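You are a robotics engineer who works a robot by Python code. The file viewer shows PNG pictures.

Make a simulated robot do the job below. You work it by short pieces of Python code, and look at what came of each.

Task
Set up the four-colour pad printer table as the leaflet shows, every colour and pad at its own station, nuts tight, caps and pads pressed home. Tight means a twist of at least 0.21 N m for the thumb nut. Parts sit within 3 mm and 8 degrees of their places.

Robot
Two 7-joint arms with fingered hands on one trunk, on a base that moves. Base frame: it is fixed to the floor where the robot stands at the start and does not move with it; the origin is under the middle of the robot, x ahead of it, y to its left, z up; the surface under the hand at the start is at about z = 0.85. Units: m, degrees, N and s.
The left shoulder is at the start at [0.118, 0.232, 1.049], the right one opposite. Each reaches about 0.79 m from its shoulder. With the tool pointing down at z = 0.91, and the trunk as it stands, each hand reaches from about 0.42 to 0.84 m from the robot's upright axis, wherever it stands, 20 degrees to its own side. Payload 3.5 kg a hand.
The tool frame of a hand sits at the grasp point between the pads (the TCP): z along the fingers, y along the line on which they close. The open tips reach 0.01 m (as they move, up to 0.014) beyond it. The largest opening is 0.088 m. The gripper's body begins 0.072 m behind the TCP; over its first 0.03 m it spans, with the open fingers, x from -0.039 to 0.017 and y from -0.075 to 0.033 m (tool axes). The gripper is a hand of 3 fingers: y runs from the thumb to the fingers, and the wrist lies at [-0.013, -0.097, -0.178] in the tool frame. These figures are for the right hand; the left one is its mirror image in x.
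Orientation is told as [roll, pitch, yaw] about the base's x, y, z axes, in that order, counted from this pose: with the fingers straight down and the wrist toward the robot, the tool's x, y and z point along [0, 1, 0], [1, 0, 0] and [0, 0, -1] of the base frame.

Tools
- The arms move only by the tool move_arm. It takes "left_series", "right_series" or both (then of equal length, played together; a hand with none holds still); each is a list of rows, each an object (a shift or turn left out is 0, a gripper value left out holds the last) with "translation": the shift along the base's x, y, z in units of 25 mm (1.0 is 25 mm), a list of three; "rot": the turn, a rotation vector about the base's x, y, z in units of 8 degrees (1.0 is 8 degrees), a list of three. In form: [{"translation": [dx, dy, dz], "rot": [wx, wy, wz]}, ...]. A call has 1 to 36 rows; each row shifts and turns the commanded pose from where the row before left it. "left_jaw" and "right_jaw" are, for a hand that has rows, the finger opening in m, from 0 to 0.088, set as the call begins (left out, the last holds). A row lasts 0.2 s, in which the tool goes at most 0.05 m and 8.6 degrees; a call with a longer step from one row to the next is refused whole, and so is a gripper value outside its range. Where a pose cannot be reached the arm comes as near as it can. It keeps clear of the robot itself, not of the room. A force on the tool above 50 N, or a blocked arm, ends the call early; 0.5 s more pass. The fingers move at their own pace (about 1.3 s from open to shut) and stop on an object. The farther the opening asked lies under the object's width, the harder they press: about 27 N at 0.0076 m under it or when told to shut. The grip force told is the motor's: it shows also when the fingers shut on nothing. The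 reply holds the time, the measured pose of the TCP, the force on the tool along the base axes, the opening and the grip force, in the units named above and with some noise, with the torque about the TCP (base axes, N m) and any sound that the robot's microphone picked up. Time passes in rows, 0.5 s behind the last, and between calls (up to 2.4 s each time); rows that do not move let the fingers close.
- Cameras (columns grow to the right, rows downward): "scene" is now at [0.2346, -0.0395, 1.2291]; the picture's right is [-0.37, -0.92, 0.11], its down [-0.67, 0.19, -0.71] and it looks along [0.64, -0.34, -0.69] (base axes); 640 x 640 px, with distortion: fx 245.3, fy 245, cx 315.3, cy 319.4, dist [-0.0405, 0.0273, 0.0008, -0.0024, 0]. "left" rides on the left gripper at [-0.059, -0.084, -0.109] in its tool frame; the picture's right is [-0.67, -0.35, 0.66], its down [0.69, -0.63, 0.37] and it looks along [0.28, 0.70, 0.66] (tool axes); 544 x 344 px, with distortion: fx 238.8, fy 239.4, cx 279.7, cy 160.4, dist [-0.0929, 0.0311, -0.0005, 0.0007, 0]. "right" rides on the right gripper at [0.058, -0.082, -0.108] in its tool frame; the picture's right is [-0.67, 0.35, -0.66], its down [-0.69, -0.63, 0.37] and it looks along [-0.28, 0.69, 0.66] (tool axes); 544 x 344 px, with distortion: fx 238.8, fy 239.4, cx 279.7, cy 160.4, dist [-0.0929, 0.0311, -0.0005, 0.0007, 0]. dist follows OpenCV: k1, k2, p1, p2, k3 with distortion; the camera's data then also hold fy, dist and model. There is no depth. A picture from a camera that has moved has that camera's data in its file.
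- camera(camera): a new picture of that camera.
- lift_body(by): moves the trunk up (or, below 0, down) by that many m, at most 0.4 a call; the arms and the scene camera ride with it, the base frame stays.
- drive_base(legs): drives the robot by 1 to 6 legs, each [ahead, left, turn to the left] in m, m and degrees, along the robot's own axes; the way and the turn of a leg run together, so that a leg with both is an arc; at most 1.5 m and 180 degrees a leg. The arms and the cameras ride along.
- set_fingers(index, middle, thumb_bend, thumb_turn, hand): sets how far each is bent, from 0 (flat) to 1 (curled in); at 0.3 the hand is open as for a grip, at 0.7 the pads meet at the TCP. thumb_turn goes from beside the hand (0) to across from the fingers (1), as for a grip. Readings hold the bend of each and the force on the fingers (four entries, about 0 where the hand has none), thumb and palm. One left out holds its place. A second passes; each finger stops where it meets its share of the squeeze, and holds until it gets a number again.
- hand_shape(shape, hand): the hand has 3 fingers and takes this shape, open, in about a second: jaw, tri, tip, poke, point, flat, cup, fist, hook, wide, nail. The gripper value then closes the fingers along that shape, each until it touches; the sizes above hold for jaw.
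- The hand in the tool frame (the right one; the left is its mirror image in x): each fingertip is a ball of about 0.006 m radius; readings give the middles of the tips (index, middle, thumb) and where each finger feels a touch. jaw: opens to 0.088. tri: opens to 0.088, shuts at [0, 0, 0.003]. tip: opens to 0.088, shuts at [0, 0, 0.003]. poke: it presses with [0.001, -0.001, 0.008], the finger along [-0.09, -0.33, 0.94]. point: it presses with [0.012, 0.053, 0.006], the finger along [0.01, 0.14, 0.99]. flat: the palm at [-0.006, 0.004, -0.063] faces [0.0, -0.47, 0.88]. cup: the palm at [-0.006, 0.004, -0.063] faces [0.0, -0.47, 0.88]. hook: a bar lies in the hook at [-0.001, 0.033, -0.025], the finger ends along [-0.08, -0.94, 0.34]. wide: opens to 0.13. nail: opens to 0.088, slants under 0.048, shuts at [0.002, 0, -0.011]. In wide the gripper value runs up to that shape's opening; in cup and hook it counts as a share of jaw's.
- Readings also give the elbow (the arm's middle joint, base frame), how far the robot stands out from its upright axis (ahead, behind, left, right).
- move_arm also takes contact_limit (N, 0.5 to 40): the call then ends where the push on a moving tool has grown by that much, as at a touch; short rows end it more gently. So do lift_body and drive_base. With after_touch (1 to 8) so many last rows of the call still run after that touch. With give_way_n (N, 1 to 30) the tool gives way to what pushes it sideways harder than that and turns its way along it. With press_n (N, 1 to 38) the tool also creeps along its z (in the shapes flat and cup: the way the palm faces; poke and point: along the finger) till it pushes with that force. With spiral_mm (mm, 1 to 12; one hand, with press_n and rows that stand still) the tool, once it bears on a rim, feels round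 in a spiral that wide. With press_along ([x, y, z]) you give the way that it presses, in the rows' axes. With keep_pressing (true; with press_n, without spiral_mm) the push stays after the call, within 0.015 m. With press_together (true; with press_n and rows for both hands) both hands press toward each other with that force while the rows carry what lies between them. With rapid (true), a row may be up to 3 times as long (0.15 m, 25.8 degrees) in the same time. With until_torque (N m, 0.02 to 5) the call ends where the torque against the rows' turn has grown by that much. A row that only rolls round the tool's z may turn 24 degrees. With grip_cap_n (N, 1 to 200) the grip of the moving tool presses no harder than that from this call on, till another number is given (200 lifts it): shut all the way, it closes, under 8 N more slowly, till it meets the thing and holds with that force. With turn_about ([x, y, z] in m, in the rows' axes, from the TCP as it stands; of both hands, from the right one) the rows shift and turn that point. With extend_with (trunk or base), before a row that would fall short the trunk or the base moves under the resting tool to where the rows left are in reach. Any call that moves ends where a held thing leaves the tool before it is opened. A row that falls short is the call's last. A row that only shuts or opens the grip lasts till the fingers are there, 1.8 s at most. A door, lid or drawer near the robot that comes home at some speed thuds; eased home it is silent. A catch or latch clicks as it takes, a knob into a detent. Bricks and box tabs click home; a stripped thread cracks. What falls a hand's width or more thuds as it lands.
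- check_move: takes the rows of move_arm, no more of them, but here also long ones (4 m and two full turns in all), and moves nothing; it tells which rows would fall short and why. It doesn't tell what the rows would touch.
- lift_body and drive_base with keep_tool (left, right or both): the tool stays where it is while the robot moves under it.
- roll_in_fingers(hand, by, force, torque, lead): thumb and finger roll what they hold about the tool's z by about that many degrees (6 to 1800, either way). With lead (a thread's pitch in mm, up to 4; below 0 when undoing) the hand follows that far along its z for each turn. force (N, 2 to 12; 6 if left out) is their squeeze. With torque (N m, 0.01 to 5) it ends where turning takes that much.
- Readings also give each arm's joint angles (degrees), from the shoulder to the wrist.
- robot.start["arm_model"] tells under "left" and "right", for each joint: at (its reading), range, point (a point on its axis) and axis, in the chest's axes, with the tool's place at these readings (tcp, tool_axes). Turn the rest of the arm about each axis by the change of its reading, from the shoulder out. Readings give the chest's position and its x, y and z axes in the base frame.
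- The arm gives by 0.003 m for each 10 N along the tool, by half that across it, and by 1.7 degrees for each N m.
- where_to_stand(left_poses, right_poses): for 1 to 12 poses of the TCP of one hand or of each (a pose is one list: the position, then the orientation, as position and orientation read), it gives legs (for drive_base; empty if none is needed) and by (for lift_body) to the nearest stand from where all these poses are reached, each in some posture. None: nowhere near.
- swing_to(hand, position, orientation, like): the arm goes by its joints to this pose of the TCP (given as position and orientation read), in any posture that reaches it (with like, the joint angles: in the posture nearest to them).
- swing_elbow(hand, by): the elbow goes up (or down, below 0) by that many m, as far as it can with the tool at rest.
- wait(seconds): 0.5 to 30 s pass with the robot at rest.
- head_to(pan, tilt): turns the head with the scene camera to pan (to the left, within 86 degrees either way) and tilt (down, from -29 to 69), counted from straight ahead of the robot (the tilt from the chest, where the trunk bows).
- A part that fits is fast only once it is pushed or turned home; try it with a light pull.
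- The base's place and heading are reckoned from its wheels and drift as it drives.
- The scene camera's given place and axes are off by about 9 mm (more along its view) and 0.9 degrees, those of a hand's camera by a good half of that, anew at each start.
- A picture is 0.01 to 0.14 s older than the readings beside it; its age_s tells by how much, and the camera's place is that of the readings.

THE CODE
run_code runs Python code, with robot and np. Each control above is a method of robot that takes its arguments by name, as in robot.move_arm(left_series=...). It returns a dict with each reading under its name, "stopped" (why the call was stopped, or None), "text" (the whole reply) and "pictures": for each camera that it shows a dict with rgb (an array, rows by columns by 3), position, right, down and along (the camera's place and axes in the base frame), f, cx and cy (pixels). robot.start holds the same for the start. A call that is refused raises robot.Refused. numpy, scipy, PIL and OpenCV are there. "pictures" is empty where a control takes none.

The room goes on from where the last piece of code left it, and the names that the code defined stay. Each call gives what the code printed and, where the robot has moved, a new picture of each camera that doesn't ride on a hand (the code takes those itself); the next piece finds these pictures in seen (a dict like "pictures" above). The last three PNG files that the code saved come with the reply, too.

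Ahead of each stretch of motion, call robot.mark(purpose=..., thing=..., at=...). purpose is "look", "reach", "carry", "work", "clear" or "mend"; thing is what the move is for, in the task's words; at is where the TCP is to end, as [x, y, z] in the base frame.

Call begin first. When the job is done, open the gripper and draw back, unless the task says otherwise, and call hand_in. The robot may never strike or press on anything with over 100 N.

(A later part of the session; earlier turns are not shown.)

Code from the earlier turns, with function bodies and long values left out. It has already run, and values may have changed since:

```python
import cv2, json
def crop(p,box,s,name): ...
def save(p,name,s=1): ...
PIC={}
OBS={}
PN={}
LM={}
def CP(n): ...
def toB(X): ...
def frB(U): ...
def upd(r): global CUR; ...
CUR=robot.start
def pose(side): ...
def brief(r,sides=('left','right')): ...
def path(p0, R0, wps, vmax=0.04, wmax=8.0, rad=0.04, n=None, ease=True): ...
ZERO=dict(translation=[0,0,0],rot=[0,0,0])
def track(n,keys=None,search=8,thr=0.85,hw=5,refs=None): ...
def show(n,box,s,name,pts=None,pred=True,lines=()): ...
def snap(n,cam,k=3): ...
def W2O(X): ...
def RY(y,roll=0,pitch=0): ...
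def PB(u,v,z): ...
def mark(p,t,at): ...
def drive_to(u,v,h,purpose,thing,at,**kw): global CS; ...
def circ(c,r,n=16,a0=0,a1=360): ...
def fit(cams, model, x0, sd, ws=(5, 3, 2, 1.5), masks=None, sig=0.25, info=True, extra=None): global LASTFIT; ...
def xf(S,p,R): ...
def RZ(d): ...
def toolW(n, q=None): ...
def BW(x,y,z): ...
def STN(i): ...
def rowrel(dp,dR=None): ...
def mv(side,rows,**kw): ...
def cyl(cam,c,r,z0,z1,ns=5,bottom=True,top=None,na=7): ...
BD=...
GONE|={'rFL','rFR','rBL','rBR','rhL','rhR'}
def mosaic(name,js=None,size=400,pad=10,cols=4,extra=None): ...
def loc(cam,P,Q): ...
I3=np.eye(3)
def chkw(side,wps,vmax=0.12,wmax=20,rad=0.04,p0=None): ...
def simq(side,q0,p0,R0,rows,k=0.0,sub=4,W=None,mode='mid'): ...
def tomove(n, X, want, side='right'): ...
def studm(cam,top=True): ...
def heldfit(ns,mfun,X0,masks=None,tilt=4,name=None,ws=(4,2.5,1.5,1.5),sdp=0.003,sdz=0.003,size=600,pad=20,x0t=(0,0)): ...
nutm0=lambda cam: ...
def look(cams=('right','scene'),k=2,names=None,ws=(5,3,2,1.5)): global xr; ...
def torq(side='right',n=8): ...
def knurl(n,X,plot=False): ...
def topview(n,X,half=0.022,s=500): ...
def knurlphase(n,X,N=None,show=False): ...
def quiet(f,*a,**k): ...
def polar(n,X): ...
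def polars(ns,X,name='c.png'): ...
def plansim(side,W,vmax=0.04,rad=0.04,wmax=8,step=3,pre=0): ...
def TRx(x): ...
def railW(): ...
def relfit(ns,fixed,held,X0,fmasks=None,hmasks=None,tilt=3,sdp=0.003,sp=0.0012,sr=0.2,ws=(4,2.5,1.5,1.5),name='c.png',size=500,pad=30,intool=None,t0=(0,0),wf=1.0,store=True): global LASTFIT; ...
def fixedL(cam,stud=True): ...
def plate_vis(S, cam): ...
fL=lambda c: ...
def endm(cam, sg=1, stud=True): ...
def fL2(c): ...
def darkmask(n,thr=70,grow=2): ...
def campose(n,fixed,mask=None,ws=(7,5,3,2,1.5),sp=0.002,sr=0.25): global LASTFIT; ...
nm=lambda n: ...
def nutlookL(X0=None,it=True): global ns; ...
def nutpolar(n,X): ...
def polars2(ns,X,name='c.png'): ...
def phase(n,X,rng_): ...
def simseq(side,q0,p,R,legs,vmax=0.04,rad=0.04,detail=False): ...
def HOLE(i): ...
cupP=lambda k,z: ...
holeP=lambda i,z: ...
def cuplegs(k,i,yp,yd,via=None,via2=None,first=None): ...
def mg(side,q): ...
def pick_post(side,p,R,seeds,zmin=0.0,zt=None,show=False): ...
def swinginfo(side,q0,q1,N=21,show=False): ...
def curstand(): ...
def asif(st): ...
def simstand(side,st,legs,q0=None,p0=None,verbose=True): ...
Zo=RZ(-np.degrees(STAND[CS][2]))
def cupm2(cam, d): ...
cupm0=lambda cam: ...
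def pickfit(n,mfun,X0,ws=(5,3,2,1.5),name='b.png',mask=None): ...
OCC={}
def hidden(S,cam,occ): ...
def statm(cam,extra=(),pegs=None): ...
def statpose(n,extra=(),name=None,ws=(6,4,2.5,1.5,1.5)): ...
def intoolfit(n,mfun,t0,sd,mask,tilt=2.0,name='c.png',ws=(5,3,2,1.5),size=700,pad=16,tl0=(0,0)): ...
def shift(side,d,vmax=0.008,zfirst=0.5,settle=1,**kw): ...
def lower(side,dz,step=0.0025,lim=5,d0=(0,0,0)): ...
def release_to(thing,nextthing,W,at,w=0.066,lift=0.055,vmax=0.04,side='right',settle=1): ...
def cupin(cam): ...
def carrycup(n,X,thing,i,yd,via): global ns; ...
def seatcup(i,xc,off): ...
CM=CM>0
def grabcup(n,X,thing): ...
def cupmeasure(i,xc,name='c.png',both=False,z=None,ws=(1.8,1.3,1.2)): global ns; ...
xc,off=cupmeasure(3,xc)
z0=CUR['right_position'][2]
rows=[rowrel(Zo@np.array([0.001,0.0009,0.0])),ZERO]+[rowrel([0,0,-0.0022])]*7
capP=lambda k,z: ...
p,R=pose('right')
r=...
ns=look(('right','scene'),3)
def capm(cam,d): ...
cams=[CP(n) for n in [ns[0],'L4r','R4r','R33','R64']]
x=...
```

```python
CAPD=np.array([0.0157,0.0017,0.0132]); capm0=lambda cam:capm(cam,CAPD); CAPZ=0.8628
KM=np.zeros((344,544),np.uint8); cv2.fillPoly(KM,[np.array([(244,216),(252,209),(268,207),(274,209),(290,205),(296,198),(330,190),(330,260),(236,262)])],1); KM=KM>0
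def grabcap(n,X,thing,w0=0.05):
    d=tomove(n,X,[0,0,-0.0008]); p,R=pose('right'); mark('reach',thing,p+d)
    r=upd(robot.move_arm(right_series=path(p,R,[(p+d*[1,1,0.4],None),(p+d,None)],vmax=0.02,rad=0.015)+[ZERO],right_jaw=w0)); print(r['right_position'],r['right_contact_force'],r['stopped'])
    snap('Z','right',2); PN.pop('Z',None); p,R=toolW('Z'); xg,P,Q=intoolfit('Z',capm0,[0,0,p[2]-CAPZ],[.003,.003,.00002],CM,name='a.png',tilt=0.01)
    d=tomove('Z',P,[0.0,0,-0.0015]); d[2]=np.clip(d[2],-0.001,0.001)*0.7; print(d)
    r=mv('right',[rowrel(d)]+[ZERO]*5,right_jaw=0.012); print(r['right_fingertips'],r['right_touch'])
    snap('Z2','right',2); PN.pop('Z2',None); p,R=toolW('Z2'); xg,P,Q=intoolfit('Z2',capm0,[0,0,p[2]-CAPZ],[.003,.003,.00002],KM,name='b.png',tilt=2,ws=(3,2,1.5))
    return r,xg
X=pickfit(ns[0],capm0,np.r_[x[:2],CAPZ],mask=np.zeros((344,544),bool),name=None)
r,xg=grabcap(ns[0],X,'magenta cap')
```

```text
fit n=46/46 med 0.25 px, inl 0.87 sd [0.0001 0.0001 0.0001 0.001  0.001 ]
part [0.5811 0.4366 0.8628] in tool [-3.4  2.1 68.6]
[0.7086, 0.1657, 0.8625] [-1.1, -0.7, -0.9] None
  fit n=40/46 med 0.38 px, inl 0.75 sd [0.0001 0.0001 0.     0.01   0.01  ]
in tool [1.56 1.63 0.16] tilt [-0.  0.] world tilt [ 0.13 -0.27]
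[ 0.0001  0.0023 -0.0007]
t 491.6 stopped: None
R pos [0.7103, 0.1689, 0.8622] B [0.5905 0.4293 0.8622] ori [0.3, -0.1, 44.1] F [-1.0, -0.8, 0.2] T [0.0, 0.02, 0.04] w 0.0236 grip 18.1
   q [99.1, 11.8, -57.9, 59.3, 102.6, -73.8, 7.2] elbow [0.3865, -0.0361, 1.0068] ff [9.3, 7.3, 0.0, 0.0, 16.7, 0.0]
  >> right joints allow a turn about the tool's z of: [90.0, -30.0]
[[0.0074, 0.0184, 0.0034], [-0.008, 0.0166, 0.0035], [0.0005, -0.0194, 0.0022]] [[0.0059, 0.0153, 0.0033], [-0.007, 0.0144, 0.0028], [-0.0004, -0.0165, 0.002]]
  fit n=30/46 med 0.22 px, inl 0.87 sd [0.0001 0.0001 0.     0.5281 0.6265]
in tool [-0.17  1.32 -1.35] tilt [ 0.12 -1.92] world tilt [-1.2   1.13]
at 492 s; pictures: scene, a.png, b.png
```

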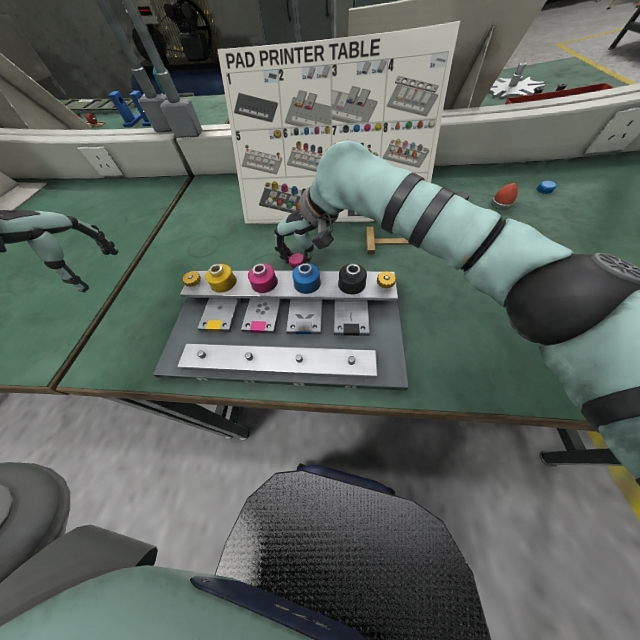

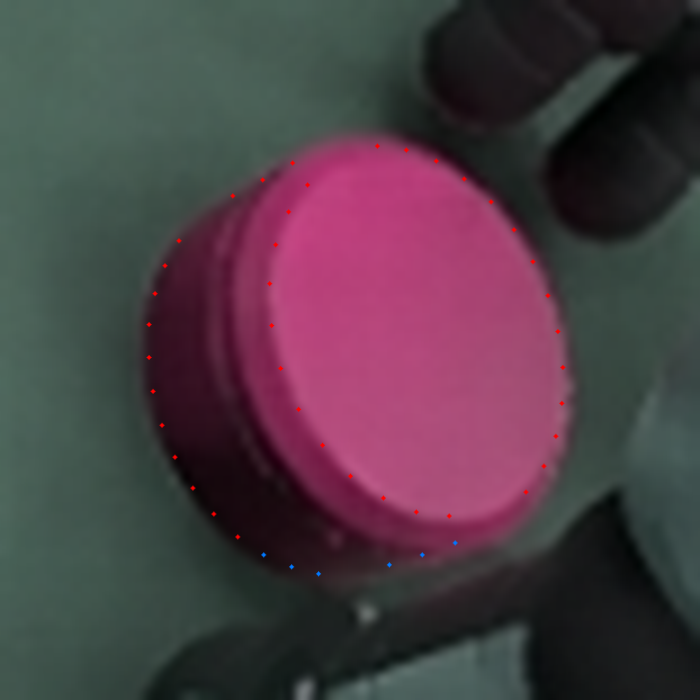

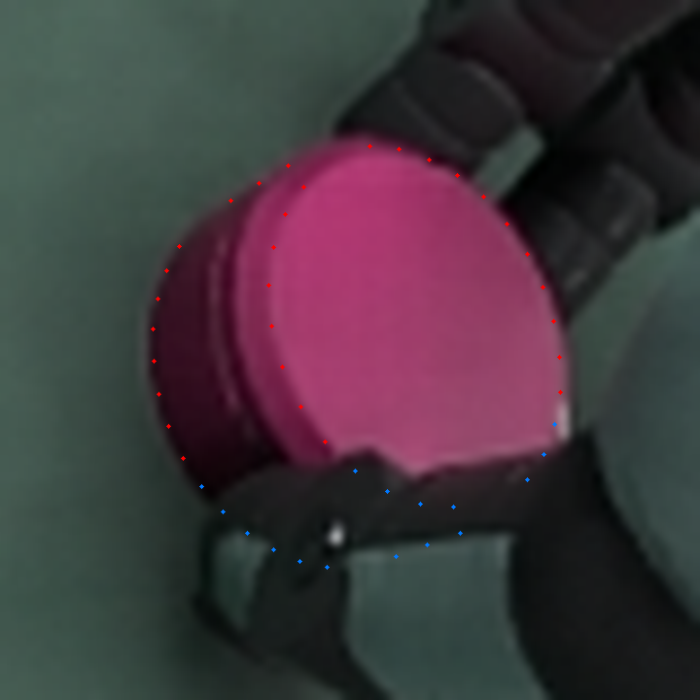

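```python
def neckfit(i,names,name=None):
    xx=heldfit(names,cupin,np.r_[HOLE(i)[:2],0.926],tilt=0.01,sdp=0.0008,sdz=0.0004,name=name,ws=(3,2,1.5),size=400); print('neck',i,((xx[:3]-HOLE(i))*1000).round(2),xx[2].round(4)); return xx[:3]
NECK={2:neckfit(2,['R81','P81','R78']),3:neckfit(3,['R81','P81'],'a.png'),1:neckfit(1,['R81','P81','R78']),4:neckfit(4,['R78','P81'])}
p,R=pose('right'); tgt=W2O(NECK[2]+[0,0,0.021])-R@np.array([0.001,0,0]); mark('carry','magenta cap',tgt-[0,0,0.018])
W=[(np.r_[p[:2],0.97],None),(np.r_[tgt[:2],0.97],None),(tgt,None)]
rows=plansim('right',W,vmax=0.03,rad=0.03,step=30); r=mv('right',rows+[ZERO]*3)
ns=look(('right','scene'),3); p,R=toolW(ns[0]); ex=[(p[:2],0.027,p[2]-0.013,p[2]+0.04)]; statpose(ns[0],ex); statpose(ns[1],ex)
save(PIC[ns[0]]['p'],'b.png',2.5); crop(PIC[ns[1]]['p'],(190,200,340,320),7,'c.png')
```

```text
fit n=207/216 med 0.27 px, inl 0.78 sd [0.0001 0.0001 0.0001 0.01   0.0101]
neck 2 [-0.73  0.42 36.33] 0.9269
  fit n=136/144 med 0.24 px, inl 0.75 sd [0.     0.     0.0001 0.01   0.0101]
neck 3 [ 0.62 -0.06 36.45] 0.927
  fit n=212/216 med 0.26 px, inl 0.77 sd [0.0001 0.0001 0.0001 0.01   0.01  ]
neck 1 [-0.97 -0.14 36.52] 0.9271
  fit n=135/144 med 0.29 px, inl 0.78 sd [0.0001 0.0002 0.0002 0.01   0.01  ]
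neck 4 [-0.64 -0.51 35.71] 0.9263
9 every row is in reach
   [100.  12. -57.  59. 104. -75.   8.] elb [0.379 0.119 1.01 ] tcp [0.591 0.429 0.874]
   [108.  15. -60.  79. 105. -79.  33.] elb [0.381 0.115 1.059] tcp [0.501 0.473 0.948]
t 494.1 stopped: None
R pos [0.6437, 0.2436, 0.9478] B [0.5003 0.4726 0.9478] ori [0.2, -0.1, 44.1] F [0.7, 0.2, -0.5] T [0.01, 0.01, 0.01] w 0.0229 grip 18.0
   q [108.3, 15.4, -59.8, 79.2, 104.6, -79.0, 32.4] elbow [0.3916, -0.0386, 1.061] ff [9.2, 8.2, 0.0, 0.1, 17.1, 0.0]
  >> right joints allow a turn about the tool's z of: [60.0, -50.0]
R82 corr [ 0.56 -0.69 -1.11] [ 0.19  0.15 -0.11] n 411 med 0.16
P82 corr [-0.74  0.49 -1.83] [-0.12 -0.1  -0.1 ] n 697 med 0.16
at 494 s; pictures: scene, a.png, b.png, c.png
```

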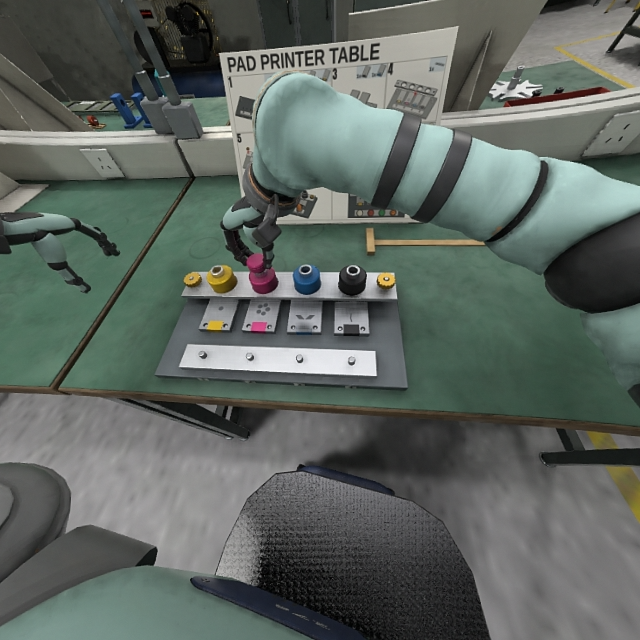

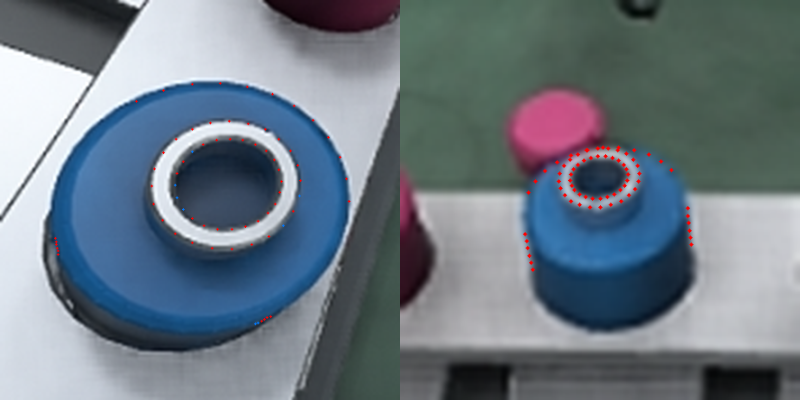

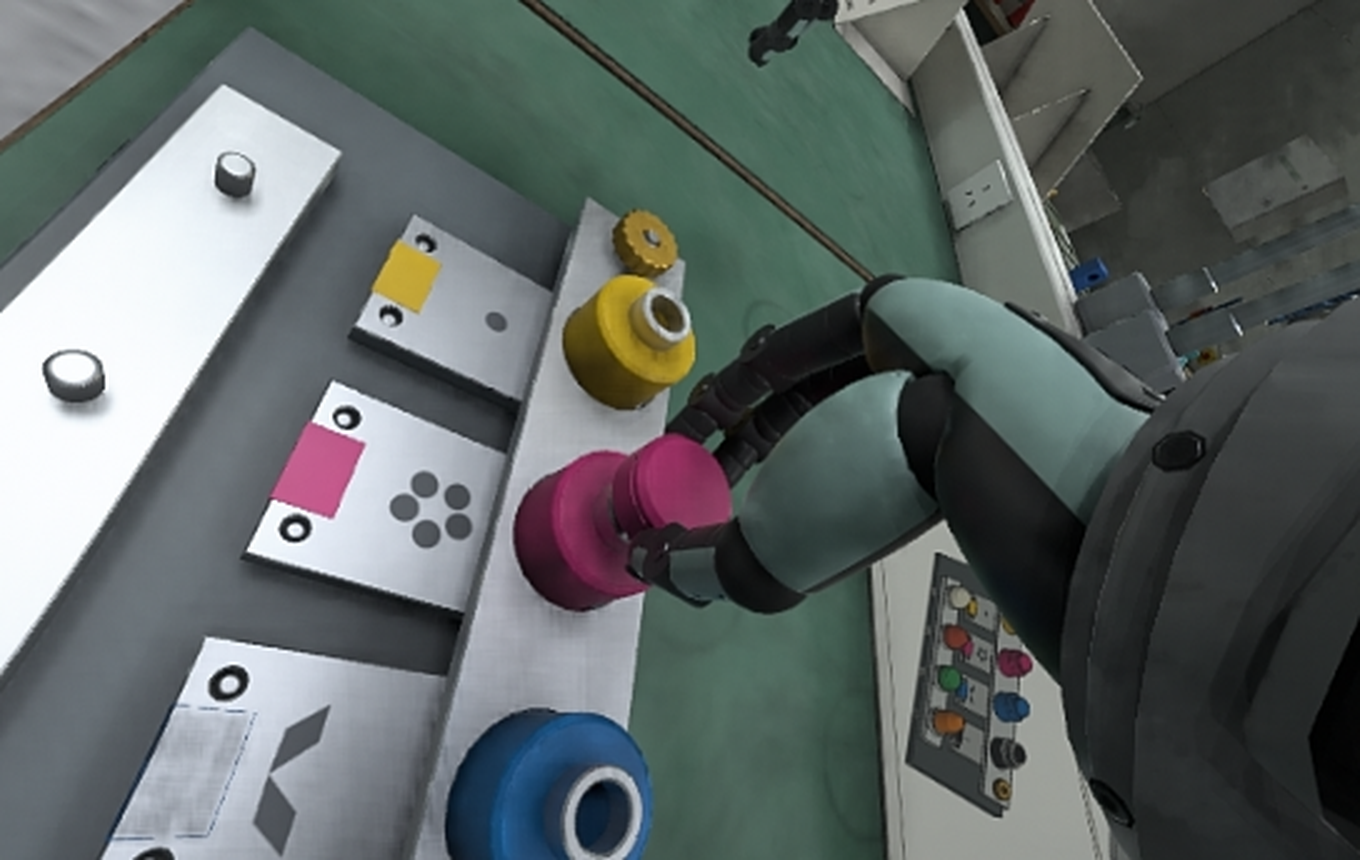

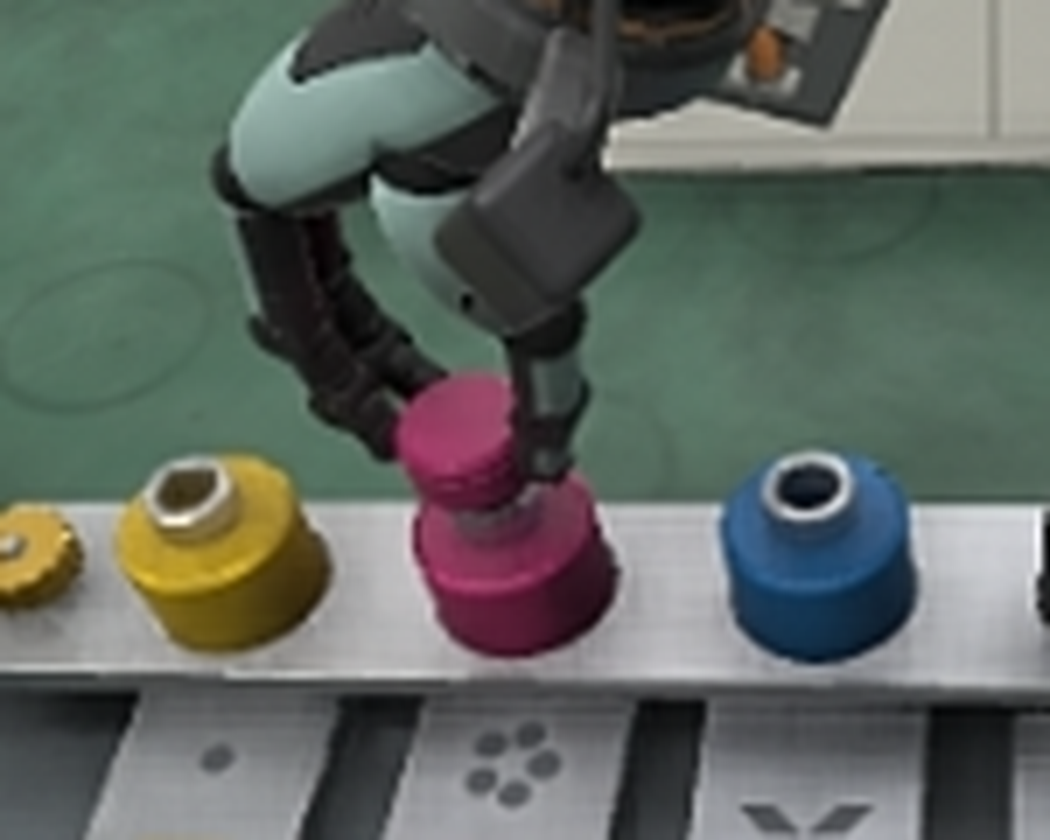

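```python
def tipcentre(side='right'):
    T=np.array(CUR[side+'_fingertips'])[:,:2]; A=2*(T[1:]-T[0]); b=(T[1:]**2).sum(1)-(T[0]**2).sum(); c=np.linalg.solve(A,b); return c,np.linalg.norm(T[0]-c)
print(CUR['right_fingertips'],tipcentre())
def capm(cam,d):
    R,ch,hh=d; a=np.degrees(np.arctan2(cam[1],cam[0]))
    return np.vstack([cyl(cam,np.zeros(2),R,-hh,-ch,3,True,None,14),circ((0,0,-ch*0.15),R-ch*0.55,14,a+120,a+240),circ((0,0,0),R-ch,14,a-85,a+85)])
for z in (-0.0015,-0.003):
    xc,P,Q=intoolfit(ns[0],capm0,[0.0005,0,z],[.003,.003,.00002],KM,ws=(3,2,1.5),name='a.png' if z<-0.002 else 'b.png'); print(z,LASTFIT['med'],'bottom off neck',(P+Q@[0,0,-0.0132]-NECK[2])*1000)
xc,P,Q=intoolfit(ns[0],capm0,[0.0005,0,-0.002],[.003,.003,.003],KM,ws=(3,2,1.5),name=None); print('free',(P+Q@[0,0,-0.0132]-NECK[2])*1000)
SM=darkmask(ns[1],60,1)
xx=heldfit(ns,capm0,P,masks=[KM,None],tilt=2,name='c.png',ws=(2,1.5,1.2)); p,R=toolW(ns[0]); print('two views',(xx[:3]-p)@R*1000,(xx[:3]-NECK[2])*1000,xx[3:])
```

```text
[[0.0072, 0.0182, 0.0032], [-0.008, 0.0166, 0.0035], [-0.0007, -0.0193, 0.0025]] (array([ 0.0014, -0.0002]), np.float64(0.019249688121205432))
  fit n=29/48 med 0.20 px, inl 0.76 sd [0.0001 0.0001 0.     0.8905 1.0159]
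in tool [ 0.26 -0.25 -1.5 ] tilt [-5.52 -7.89] world tilt [-9.18  1.14]
-0.0015 0.1984863954283901 bottom off neck [1.542  0.2089 7.6314]
  fit n=30/48 med 0.14 px, inl 0.93 sd [0.0001 0.0001 0.     0.6828 0.5817]
in tool [-0.31 -0.12 -3.  ] tilt [ 0.67 -1.85] world tilt [-0.57  1.29]
-0.003 0.141859852500088 bottom off neck [ 0.0595 -0.1496  8.9581]
  fit n=27/48 med 0.15 px, inl 0.81 sd [0.0003 0.0006 0.0008 0.9246 0.9187]
in tool [ 0.5  -0.9  -2.29] tilt [-5.24 -7.5 ] world tilt [-8.7   1.07]
free [ 0.7965 -0.0738  8.4031]
  fit n=71/96 med 0.20 px, inl 0.83 sd [0.0004 0.0002 0.0004 0.7022 0.4563]
two views [ 1.7089 -0.3118 -3.7364] [-1.6363  1.4309 22.9075] [-9.7345 -4.6995]
at 494 s; pictures: b.png, a.png, c.png
```

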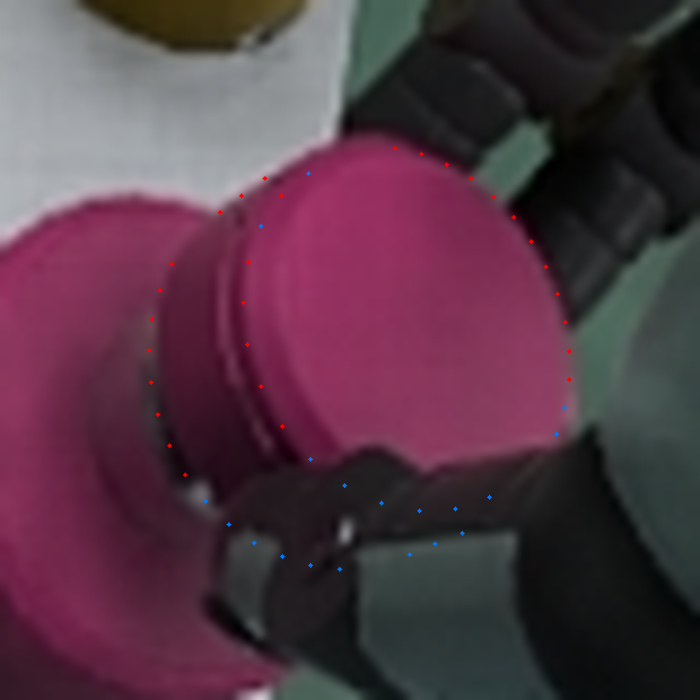

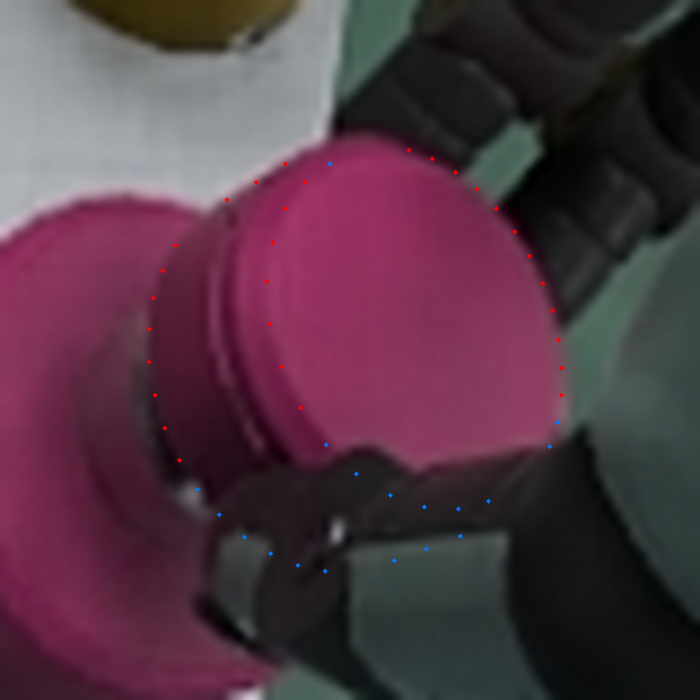

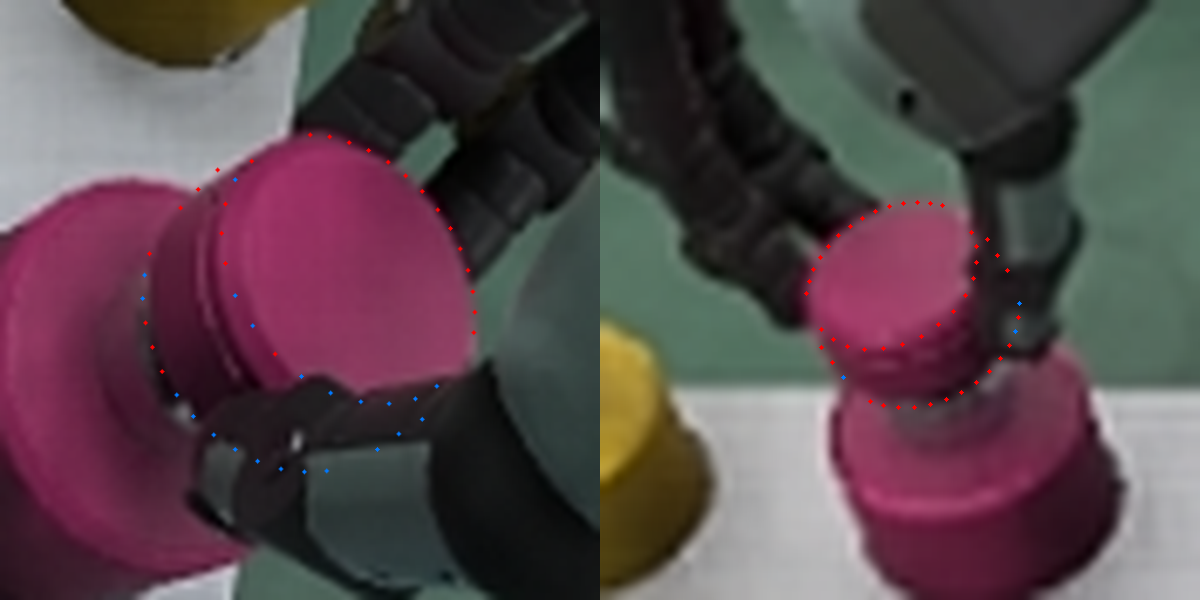

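```python
def capmeasure(i,xc,name='c.png',z=None,ws=(1.8,1.3,1.2),sdz=0.00002,model=None):
    global ns
    ns=look(('right',),3); p,R=toolW(ns[0]); ex=[(p[:2],0.027,p[2]-0.013,p[2]+0.04)]
    statpose(ns[0],ex)
    x,P,Q=intoolfit(ns[0],model or capm0,np.r_[xc[:2],xc[2] if z is None else z],[.002,.002,sdz],KM,name=name,tl0=xc[3:],ws=ws,pad=30)
    off=P+Q@[0,0,-0.0132]-NECK[i]; print('bottom off neck',(off*1000).round(2),'top z %.4f'%P[2]); return x,off
xc,P,Q=intoolfit(ns[0],capm0,[-0.0003,-0.0001,-0.003],[.003,.003,.00002],KM,ws=(1.8,1.3,1.2),name=None)
z0=CUR['right_position'][2]
r=lower('right',0.020,step=0.002,lim=4); print('sank',z0-r['right_position'][2])
xc,off=capmeasure(2,xc)
```

```text
fit n=30/48 med 0.12 px, inl 0.97 sd [0.0001 0.0001 0.     0.6406 0.5413]
in tool [-0.36 -0.19 -3.  ] tilt [ 0.37 -1.57] world tilt [-0.58  0.87]
t 496.9 stopped: stopped in row 10 (right hand): the force on the tool changed by as much as was asked; the commanded pose now lies on the row's line, as far along as the tool got
R pos [0.6439, 0.2432, 0.9303] B [0.5007 0.4723 0.9303] ori [0.3, -0.1, 44.1] F [-0.1, 1.1, 0.6] T [-0.02, 0.01, 0.03] w 0.0229 grip 17.3
   q [106.2, 15.3, -60.7, 80.0, 102.4, -77.5, 32.0] elbow [0.3929, -0.0427, 1.0487] ff [9.7, 8.0, 0.1, 0.0, 17.0, 0.1]
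  >> right joints allow a turn about the tool's z of: [70.0, -60.0]
  >> heard: snap
  >> stopped in row 10 (right hand): the force on the tool changed by as much as was asked; the commanded pose now lies on the row's line, as far along as the tool got
sank 0.01749999999999996
R83 corr [ 0.48 -0.09 -1.83] [ 0.31  0.14 -0.04] n 410 med 0.19
  fit n=30/48 med 0.15 px, inl 0.93 sd [0.0001 0.0001 0.     0.7182 0.5923]
in tool [-0.61 -0.15 -3.  ] tilt [ 0.62 -0.82] world tilt [0.11 0.47]
bottom off neck [ 0.44 -1.31 -9.41] top z 0.9307
at 497 s; pictures: scene, c.png
```

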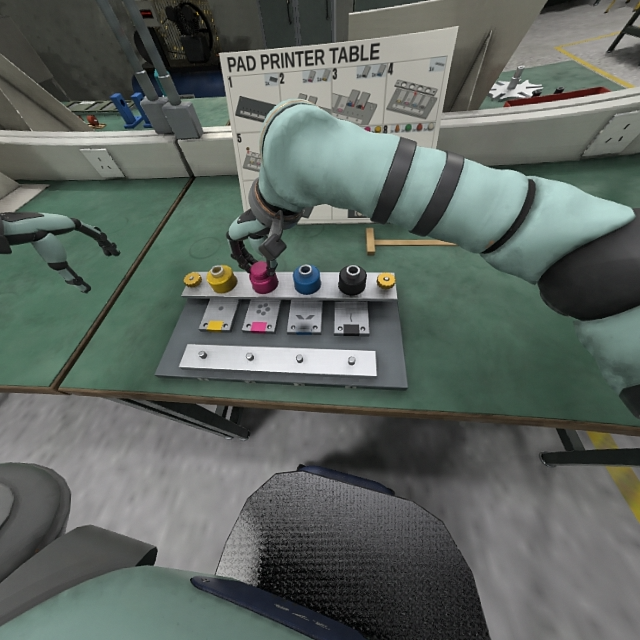

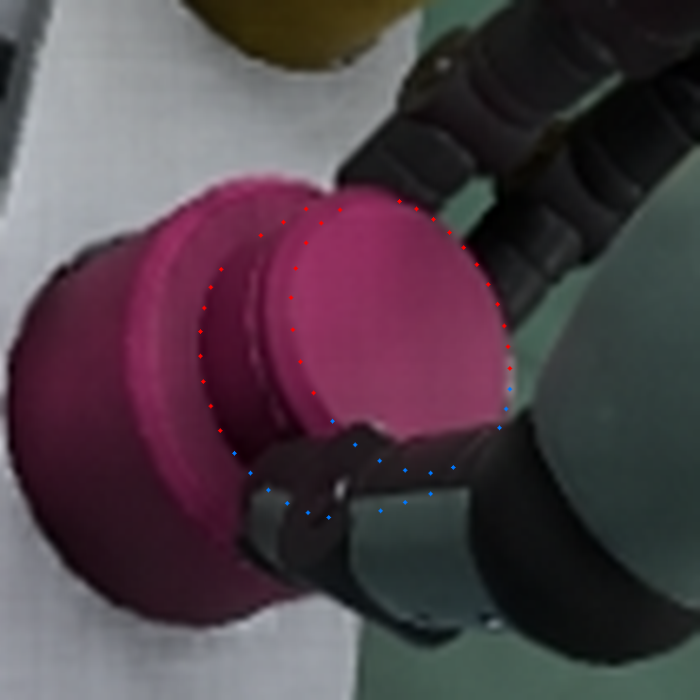

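```python
p,R=pose('right'); mark('work','magenta cap',p-[0,0,0.001])
r=mv('right',[ZERO]*2,press_n=12); print(r.get('right_mean force'),r['right_fingertips'])
xc,off=capmeasure(2,xc)
```

```text
t 497.4 stopped: None
R pos [0.6436, 0.2436, 0.9287] B [0.5002 0.4726 0.9287] ori [0.3, -0.4, 44.2] F [3.5, -0.4, 12.1] T [0.06, -0.03, 0.03] w 0.023 grip 18.6
   q [105.9, 15.3, -60.8, 80.2, 101.9, -77.1, 31.9] elbow [0.3916, -0.0408, 1.0487] ff [10.3, 10.4, 0.0, 0.0, 17.7, 0.1]
  >> right joints allow a turn about the tool's z of: [70.0, -60.0]
[0.76, 0.7, 6.15] [[0.0072, 0.0182, 0.0032], [-0.0088, 0.0167, 0.003], [-0.0007, -0.0193, 0.0025]]
R84 corr [ 1.77 -0.82 -2.24] [ 0.16  0.25 -0.  ] n 408 med 0.19
  fit n=27/48 med 0.17 px, inl 0.93 sd [0.0001 0.0001 0.     0.7418 0.6714]
in tool [-0.94  0.54 -3.  ] tilt [-0.49 -0.11] world tilt [-0.29 -0.91]
bottom off neck [  1.15  -0.74 -10.32] top z 0.9298
at 497 s; pictures: scene, c.png
```

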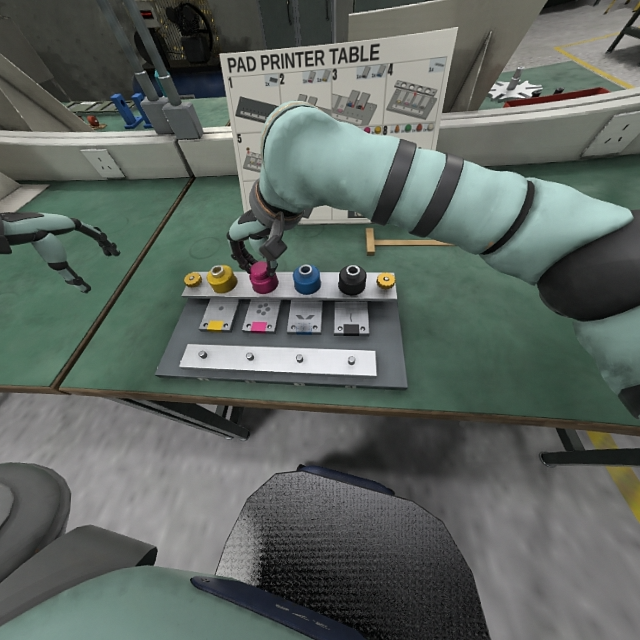

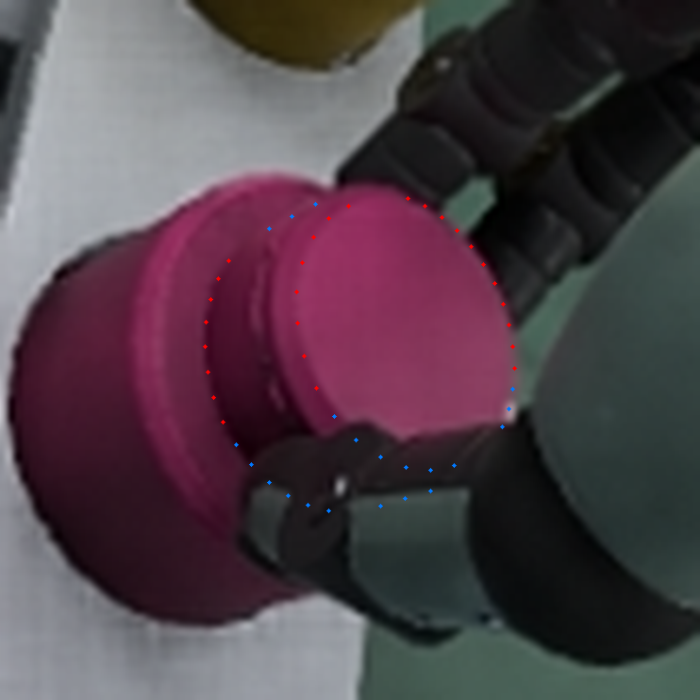

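```python
PADB={'white':(0.752,-0.372),'red':(0.78,-0.02),'green':(0.525,-0.25),'orange':(0.503,-0.14)}
PEG=lambda i:BW(BD[5],STN(i),BD[7])
pegP=lambda i,z:W2O(np.r_[PEG(i)[:2],z]); padP=lambda k,z:PB(*PADB[k],z)
print({k:toB(LM[k]).round(3) for k in LM if k.startswith('cap')})
p,R=pose('right'); p0=(p+[0,0,0.05],R); q0=simq('right',CUR['right_joint angles'],p,R,path(p,R,[(p0[0],None)]))[-1][0]
def seqfor(st):
    sh=np.array(st[:2])+RZ(st[2])[:2,:2]@[0.118,-0.232]; az=lambda U:np.degrees(np.arctan2(U[1]-sh[1],U[0]-sh[0])); L=[]
    via=lambda z:(PB(sh[0]+0.42*np.cos(np.radians(25)),sh[1]+0.42*np.sin(np.radians(25)),z),RY(25))
    for k,i in (('capK',4),('capB',3),('capY',1)):
        U=toB(LM[k]); V=toB(HOLE(i))
        L+=[(k,[(capP(k,0.97),RY(az(U))),(capP(k,0.862),None)]),('st%d'%i,[(capP(k,0.97),None),(holeP(i,0.97),RY(az(V)+5)),(holeP(i,0.93),None)]),('up',[(holeP(i,0.97),None)])]
    for k,i in (('white',1),('red',2),('green',3),('orange',4)):
        U=PADB[k]; V=toB(PEG(i)); dy={'orange':45,'green':10}.get(k,0)
        L+=[(k,[via(0.98),(padP(k,0.97),RY(az(U)+dy)),(padP(k,0.865),None)]),('peg%d'%i,[(padP(k,0.97),None),via(0.98),(pegP(i,0.97),RY(az(V)+5)),(pegP(i,0.89),None)]),('up',[(pegP(i,0.97),None)])]
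    return sh,L
import io,contextlib
for st in [(0.05,0.14,22.6),(0.02,0.15,18),(0.0,0.12,20)]:
    sh,L=seqfor(st); print('STAND',st,'shoulder',sh.round(3))
    b=io.StringIO()
    with contextlib.redirect_stdout(b): simstand('right',st,L,q0,p0)
    print('\n'.join(l for l in b.getvalue().split('\n') if not l.startswith('up')))
```

```text
{'capB': array([ 0.825, -0.131,  0.863]), 'capK': array([0.793, 0.066, 0.863]), 'capM': array([0.58 , 0.437, 0.864]), 'capY': array([ 0.666, -0.249,  0.863])}
STAND (0.05, 0.14, 22.6) shoulder [ 0.248 -0.029]
capK     rows 19 q [ 84.  77. -66.  89.  85. -72.  73.] elb [ 0.22 -0.17  1.06] margin 37 (j4) min elbow z over bench 1.08 err 0.000
st4      rows 15 q [102.  51. -65. 120.  94. -87.  82.] elb [ 0.33 -0.06  1.08] margin 24 (j4) min elbow z over bench 1.08 err 0.000
capB     rows 19 q [ 77.  91. -68.  78.  90. -64.  67.] elb [ 0.15 -0.19  1.08] margin 21 (j4) min elbow z over bench 1.11 err 0.000
st3      rows 21 q [104.  38. -65. 104.  93. -85.  73.] elb [ 0.36 -0.    1.07] margin 27 (j4) min elbow z over bench 1.07 err 0.000
capY     rows 21 q [ 85. 124. -92. 112.  82. -58.  90.] elb [-0.01 -0.17  1.15] margin 8 (j4) min elbow z over bench 1.1 err 0.000
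st1      rows 26 q [110.   8. -61.  57.  92. -78.  46.] elb [0.37 0.16 1.06] margin 11 (j4) min elbow z over bench 1.06 err 0.000
white    rows 28 q [ 71. 110. -83.  70. 103. -49.  59.] elb [ 0.06 -0.19  1.12] margin 22 (j4) min elbow z over bench 1.08 err 0.000
peg1     rows 32 q [106.   3. -64.  75.  86. -78.  56.] elb [0.37 0.18 1.03] margin 22 (j4) min elbow z over bench 1.03 err 0.000
red      rows 22 q [ 77.  88. -62.  95.  85. -71.  77.] elb [ 0.16 -0.19  1.07] margin 23 (j4) min elbow z over bench 1.08 err 0.000
peg2     rows 22 q [103.  16. -66.  98.  86. -84.  69.] elb [0.38 0.11 1.03] margin 21 (j4) min elbow z over bench 1.03 err 0.000
green    rows 25 q [  90.  146. -101.  139.   74.  -58.   93.] elb [-0.11 -0.11  1.16] margin 1 (j2) min elbow z over bench 1.08 err 0.028
peg3     rows 26 q [104.  29. -70. 118.  86. -83.  81.] elb [0.37 0.04 1.06] margin 1 (j2) min elbow z over bench 1.06 err 0.000
orange   rows 21 q [  92.  146. -101.  143.   92.  -36.   30.] elb [-0.11 -0.12  1.15] margin 1 (j2) min elbow z over bench 1.12 err 0.020
peg4     rows 22 q [101.  40. -68. 134.  87. -89.  91.] elb [ 0.35 -0.02  1.05] margin 1 (j2) min elbow z over bench 1.05 err 0.000

STAND (0.02, 0.15, 18) shoulder [ 0.204 -0.034]
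capK     rows 19 q [ 87.  65. -65.  74.  85. -72.  63.] elb [ 0.27 -0.13  1.04] margin 41 (j2) min elbow z over bench 1.08 err 0.000
st4      rows 15 q [103.  47. -65. 112.  93. -86.  78.] elb [ 0.34 -0.04  1.08] margin 32 (j4) min elbow z over bench 1.08 err 0.000
capB     rows 19 q [ 81.  77. -64.  61.  90. -66.  56.] elb [ 0.21 -0.17  1.05] margin 30 (j4) min elbow z over bench 1.1 err 0.000
st3      rows 21 q [105.  33. -66.  96.  93. -83.  69.] elb [0.37 0.02 1.07] margin 37 (j4) min elbow z over bench 1.07 err 0.000
capY     rows 21 q [ 79. 113. -82. 102.  85. -58.  83.] elb [ 0.05 -0.19  1.13] margin 17 (j4) min elbow z over bench 1.09 err 0.000
st1      rows 26 q [113.   1. -60.  44.  94. -75.  38.] elb [0.36 0.2  1.07] margin 20 (j4) min elbow z over bench 1.07 err 0.000
white    rows 28 q [ 72.  96. -72.  55. 104. -56.  50.] elb [ 0.12 -0.2   1.08] margin 23 (j4) min elbow z over bench 1.08 err 0.000
peg1     rows 31 q [109.   0. -65.  69.  87. -76.  52.] elb [0.36 0.19 1.04] margin 23 (j2) min elbow z over bench 1.04 err 0.000
red      rows 23 q [ 82.  76. -63.  82.  86. -72.  68.] elb [ 0.22 -0.17  1.05] margin 24 (j4) min elbow z over bench 1.08 err 0.000
peg2     rows 23 q [104.  14. -67.  94.  86. -82.  67.] elb [0.38 0.12 1.03] margin 22 (j4) min elbow z over bench 1.03 err 0.000
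green    rows 24 q [ 89. 138. -97. 131.  76. -56.  88.] elb [-0.07 -0.14  1.15] margin 4 (j2) min elbow z over bench 1.09 err 0.000
peg3     rows 25 q [101.  26. -67. 113.  86. -87.  78.] elb [0.37 0.05 1.03] margin 4 (j2) min elbow z over bench 1.03 err 0.000
orange   rows 20 q [ 87. 138. -93. 137.  97. -33.  24.] elb [-0.07 -0.14  1.16] margin 5 (j2) min elbow z over bench 1.09 err 0.000
peg4     rows 21 q [ 97.  37. -65. 130.  88. -93.  88.] elb [ 0.36 -0.01  1.03] margin 5 (j2) min elbow z over bench 1.03 err 0.000

STAND (0.0, 0.12, 20) shoulder [ 0.19  -0.058]
capK     rows 19 q [ 88.  62. -64.  67.  86. -71.  59.] elb [ 0.28 -0.12  1.04] margin 41 (j2) min elbow z over bench 1.04 err 0.000
st4      rows 15 q [102.  44. -65. 106.  93. -85.  74.] elb [ 0.34 -0.03  1.07] margin 38 (j4) min elbow z over bench 1.04 err 0.000
capB     rows 19 q [ 82.  74. -63.  57.  91. -66.  52.] elb [ 0.23 -0.16  1.05] margin 36 (j4) min elbow z over bench 1.1 err 0.000
st3      rows 21 q [105.  31. -65.  88.  92. -82.  64.] elb [0.37 0.03 1.07] margin 44 (j4) min elbow z over bench 1.07 err 0.000
capY     rows 21 q [ 79. 112. -81. 101.  86. -58.  82.] elb [ 0.05 -0.19  1.13] margin 21 (j4) min elbow z over bench 1.09 err 0.000
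st1      rows 26 q [120. -10. -58.  14.  99. -70.  19.] elb [0.34 0.25 1.08] margin 12 (j4) min elbow z over bench 1.08 err 0.005
white    rows 29 q [ -65.  -22. -146.    3. -163.  163. -171.] elb [-0.17  0.32  0.98] margin 1 (j2) min elbow z over bench None err 1.187
peg1     rows 31 q [ -65.  -22. -146.    3. -163.  163. -171.] elb [-0.17  0.32  0.98] margin 1 (j1) min elbow z over bench None err 0.981
red      rows 23 q [ -65.  -22. -146.    3. -163.  163. -171.] elb [-0.17  0.32  0.98] margin 1 (j1) min elbow z over bench None err 1.177
peg2     rows 23 q [ -65.  -22. -146.    3. -163.  163. -171.] elb [-0.17  0.32  0.98] margin 1 (j1) min elbow z over bench None err 0.935
green    rows 24 q [ -65.  -22. -146.    3. -163.  163. -171.] elb [-0.17  0.32  0.98] margin 1 (j1) min elbow z over bench None err 0.942
peg3     rows 24 q [ -65.  -22. -146.    3. -163.  163. -171.] elb [-0.17  0.32  0.98] margin 1 (j1) min elbow z over bench None err 0.892
orange   rows 20 q [ -65.  -22. -146.    3. -163.  163. -171.] elb [-0.17  0.32  0.98] margin 1 (j1) min elbow z over bench None err 0.906
peg4     rows 20 q [ -65.  -22. -146.    3. -163.  163. -171.] elb [-0.17  0.32  0.98] margin 1 (j1) min elbow z over bench None err 0.854
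at 497 s; pictures: none, as the robot has not moved
```

```python
for st in [(0.03,0.16,15),(0.025,0.15,17),(0.04,0.17,12)]:
    f=asif(st); sh=np.array(st[:2])+RZ(st[2])[:2,:2]@[0.118,-0.232]; az=lambda U:np.degrees(np.arctan2(U[1]-sh[1],U[0]-sh[0])); print('STAND',st,sh.round(3))
    p,R=pose('right'); up=(p+[0,0,0.05],None); via=f(PB(sh[0]+0.42*np.cos(np.radians(25)),sh[1]+0.42*np.sin(np.radians(25)),0.98),RY(25))
    for nm_,U,z,dy in [('st1',toB(HOLE(1)),0.93,0),('peg1',toB(PEG(1)),0.888,5),('peg1',toB(PEG(1)),0.888,-15),('peg4',toB(PEG(4)),0.888,5),('white',PADB['white'],0.865,0),('capB',toB(LM['capB']),0.862,0),('green',PADB['green'],0.865,0),('orange',PADB['orange'],0.865,30)]:
        W=[up,via,f(PB(U[0],U[1],0.97),RY(az(U)+dy)),f(PB(U[0],U[1],z),None)]
        o=simq('right',CUR['right_joint angles'],p,R,path(p,R,W)); print('  ',nm_,dy,o[-1][0].round(0),'j2max %.0f'%max(a[0][1] for a in o),chkw('right',W,vmax=0.06,wmax=12)[1][:150])
```

```text
STAND (0.03, 0.16, 15) [ 0.204 -0.034]
   st1 0 [116.  -1. -64.  46.  94. -74.  45.] j2max 73 every row is in reach
   peg1 5 [111.  -2. -68.  70.  88. -73.  52.] j2max 73 every row is in reach
   peg1 -15 [117.  -3. -73.  70.  86. -80.  82.] j2max 73 right hand would fall short: row 15, 16 (row 15: the arm would meet the robot's body; short by 0.027 m and 2.0 degrees; another posture of the arm rea
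   peg4 5 [103.  37. -71. 130.  86. -85.  88.] j2max 73 every row is in reach
   white 0 [ 77.  93. -75.  55. 103. -57.  50.] j2max 106 every row is in reach
   capB 0 [ 85.  74. -68.  62.  91. -66.  55.] j2max 85 every row is in reach
   green 0 [ 92. 133. -96. 132.  77. -67. 103.] j2max 137 every row is in reach
   orange 30 [ 93. 135. -95. 142.  79. -44.  59.] j2max 139 every row is in reach
STAND (0.025, 0.15, 17) [ 0.206 -0.037]
   st1 0 [116.  -0. -64.  44.  94. -74.  44.] j2max 75 every row is in reach
   peg1 5 [111.  -1. -67.  68.  89. -73.  52.] j2max 75 every row is in reach
   peg1 -15 [116.  -2. -73.  69.  85. -80.  81.] j2max 73 right hand would fall short: row 15 (row 15: the arm would meet the robot's body; short by 0.017 m and 1.0 degrees; another posture of the arm reaches
   peg4 5 [103.  38. -70. 130.  86. -85.  88.] j2max 74 every row is in reach
   white 0 [ 76.  96. -77.  56. 104. -56.  51.] j2max 108 every row is in reach
   capB 0 [ 84.  76. -68.  63.  91. -65.  56.] j2max 87 every row is in reach
   green 0 [ 93. 135. -97. 133.  77. -68. 103.] j2max 139 every row is in reach
   orange 30 [ 94. 136. -97. 142.  79. -45.  59.] j2max 140 every row is in reach
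STAND (0.04, 0.17, 12) [ 0.204 -0.032]
   st1 0 [117.  -4. -64.  46.  94. -74.  46.] j2max 69 right hand would fall short: row 14 (row 14: the arm would meet the robot's body; short by 0.019 m and 1.0 degrees; no clear posture reaches the last 
   peg1 5 [112.  -4. -68.  70.  89. -73.  53.] j2max 70 right hand would fall short: row 14 (row 14: the arm would meet the robot's body; short by 0.009 m and 1.0 degrees; another posture of the arm reaches
   peg1 -15 [118.  -6. -73.  71.  86. -80.  82.] j2max 68 right hand would fall short: row 14, 15 (row 14: the arm would meet the robot's body; short by 0.043 m and 3.0 degrees; no clear posture reaches the l
   peg4 5 [105.  34. -71. 130.  86. -85.  89.] j2max 70 every row is in reach
   white 0 [ 78.  90. -73.  54. 101. -58.  50.] j2max 103 every row is in reach
   capB 0 [ 86.  71. -67.  61.  90. -66.  55.] j2max 82 every row is in reach
   green 0 [ 92. 130. -94. 132.  77. -67. 103.] j2max 134 every row is in reach
   orange 30 [ 91. 132. -92. 141.  79. -44.  59.] j2max 136 every row is in reach
at 497 s; pictures: scene
```

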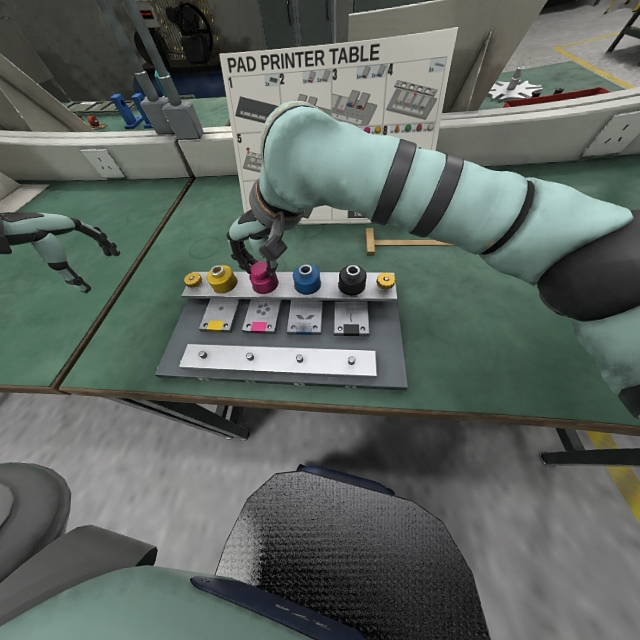

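```python
p,R=pose('right'); mark('clear','magenta cap',p+[0,0,0.05])
r=upd(robot.move_arm(right_series=[ZERO],right_jaw=0.05))
p,R=pose('right'); r=mv('right',path(p,R,[(p+[0,0,0.05],None)],vmax=0.025))
OCC['cup2']=(HOLE(2)[:2],0.025,0.89,0.934)
ns=look(('right','scene'),2); statpose(ns[0]); statpose(ns[1]); 
xx=heldfit(ns,capm0,np.r_[NECK[2][:2],0.9305],tilt=1,name='a.png',ws=(2,1.5,1.2),sdp=0.0008,sdz=0.001); print('cap on cup',(xx[:3]-HOLE(2))*1000,xx[2],xx[3:])
for k in ('cupK','cupM','cupY','cupB','capM'): (GONE.add(k) if isinstance(GONE,set) else GONE.append(k))
r=drive_to(0.025,0.157,17,'reach','black cap',capP('capK',0.93)); brief(r)
ns=look(('right','scene'),3)
for n in ns: PN.pop(n,None); OBS[n]=track(n,search=10); print(n,len(OBS[n]))
save(PIC[ns[0]]['p'],'b.png',2); show(ns[1],(0,0,640,640),2,'c.png')
```

```text
t 500.5 stopped: None
R pos [0.6429, 0.2453, 0.9743] B [0.4989 0.4739 0.9743] ori [0.3, -0.2, 44.0] F [0.0, 0.3, -0.6] T [0.01, -0.03, 0.02] w 0.0488 grip 0.0
   q [111.0, 15.8, -58.4, 78.1, 107.7, -81.0, 32.9] elbow [0.388, -0.0392, 1.0776] ff [0.1, 0.0, 0.0, 0.0, 0.1, 0.1]
  >> right joints allow a turn about the tool's z of: [60.0, -50.0]
R85 corr [ 0.94 -1.41 -2.46] [ 0.25  0.1  -0.13] n 428 med 0.16
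P85 corr [-1.28  0.62 -2.04] [-0.14 -0.19 -0.09] n 697 med 0.16
  fit n=89/96 med 0.11 px, inl 0.97 sd [0.0002 0.0001 0.0003 0.4687 0.3606]
cap on cup [-1.565  -1.0058 42.4553] 0.9330552929978894 [-0.1594  1.2696]
leg [ 0.0163 -0.196 ] 26.052289295183254 -> [0.0824, 0.1369, -6.6] None
t 502.8 stopped: None
L pos [0.5443, 0.5492, 0.9545] B [0.2909 0.7164 0.9545] ori [-0.5, 0.3, 2.8] F [0.0, 0.1, 0.0] T [0.04, 0.02, -0.01] w 0.0698 grip 0.0
   q [61.6, 141.4, -57.8, 126.9, 117.4, -39.6, 35.5] elbow [0.1716, 0.592, 1.2225] ff [0.1, 0.0, 0.0, 0.1, 0.1, 0.0]
R pos [0.5751, 0.2871, 0.9729] B [0.4203 0.4864 0.9729] ori [0.4, -0.1, 70.3] F [-0.3, -0.7, 1.1] T [-0.02, 0.01, 0.0] w 0.0488 grip 0.2
   q [111.1, 15.8, -58.4, 77.9, 107.9, -81.2, 32.9] elbow [0.4701, -0.0766, 1.0783] ff [0.0, 0.0, 0.1, 0.1, 0.1, 0.1]
R86 4
P86 9
at 503 s; pictures: scene, a.png, b.png, c.png
```

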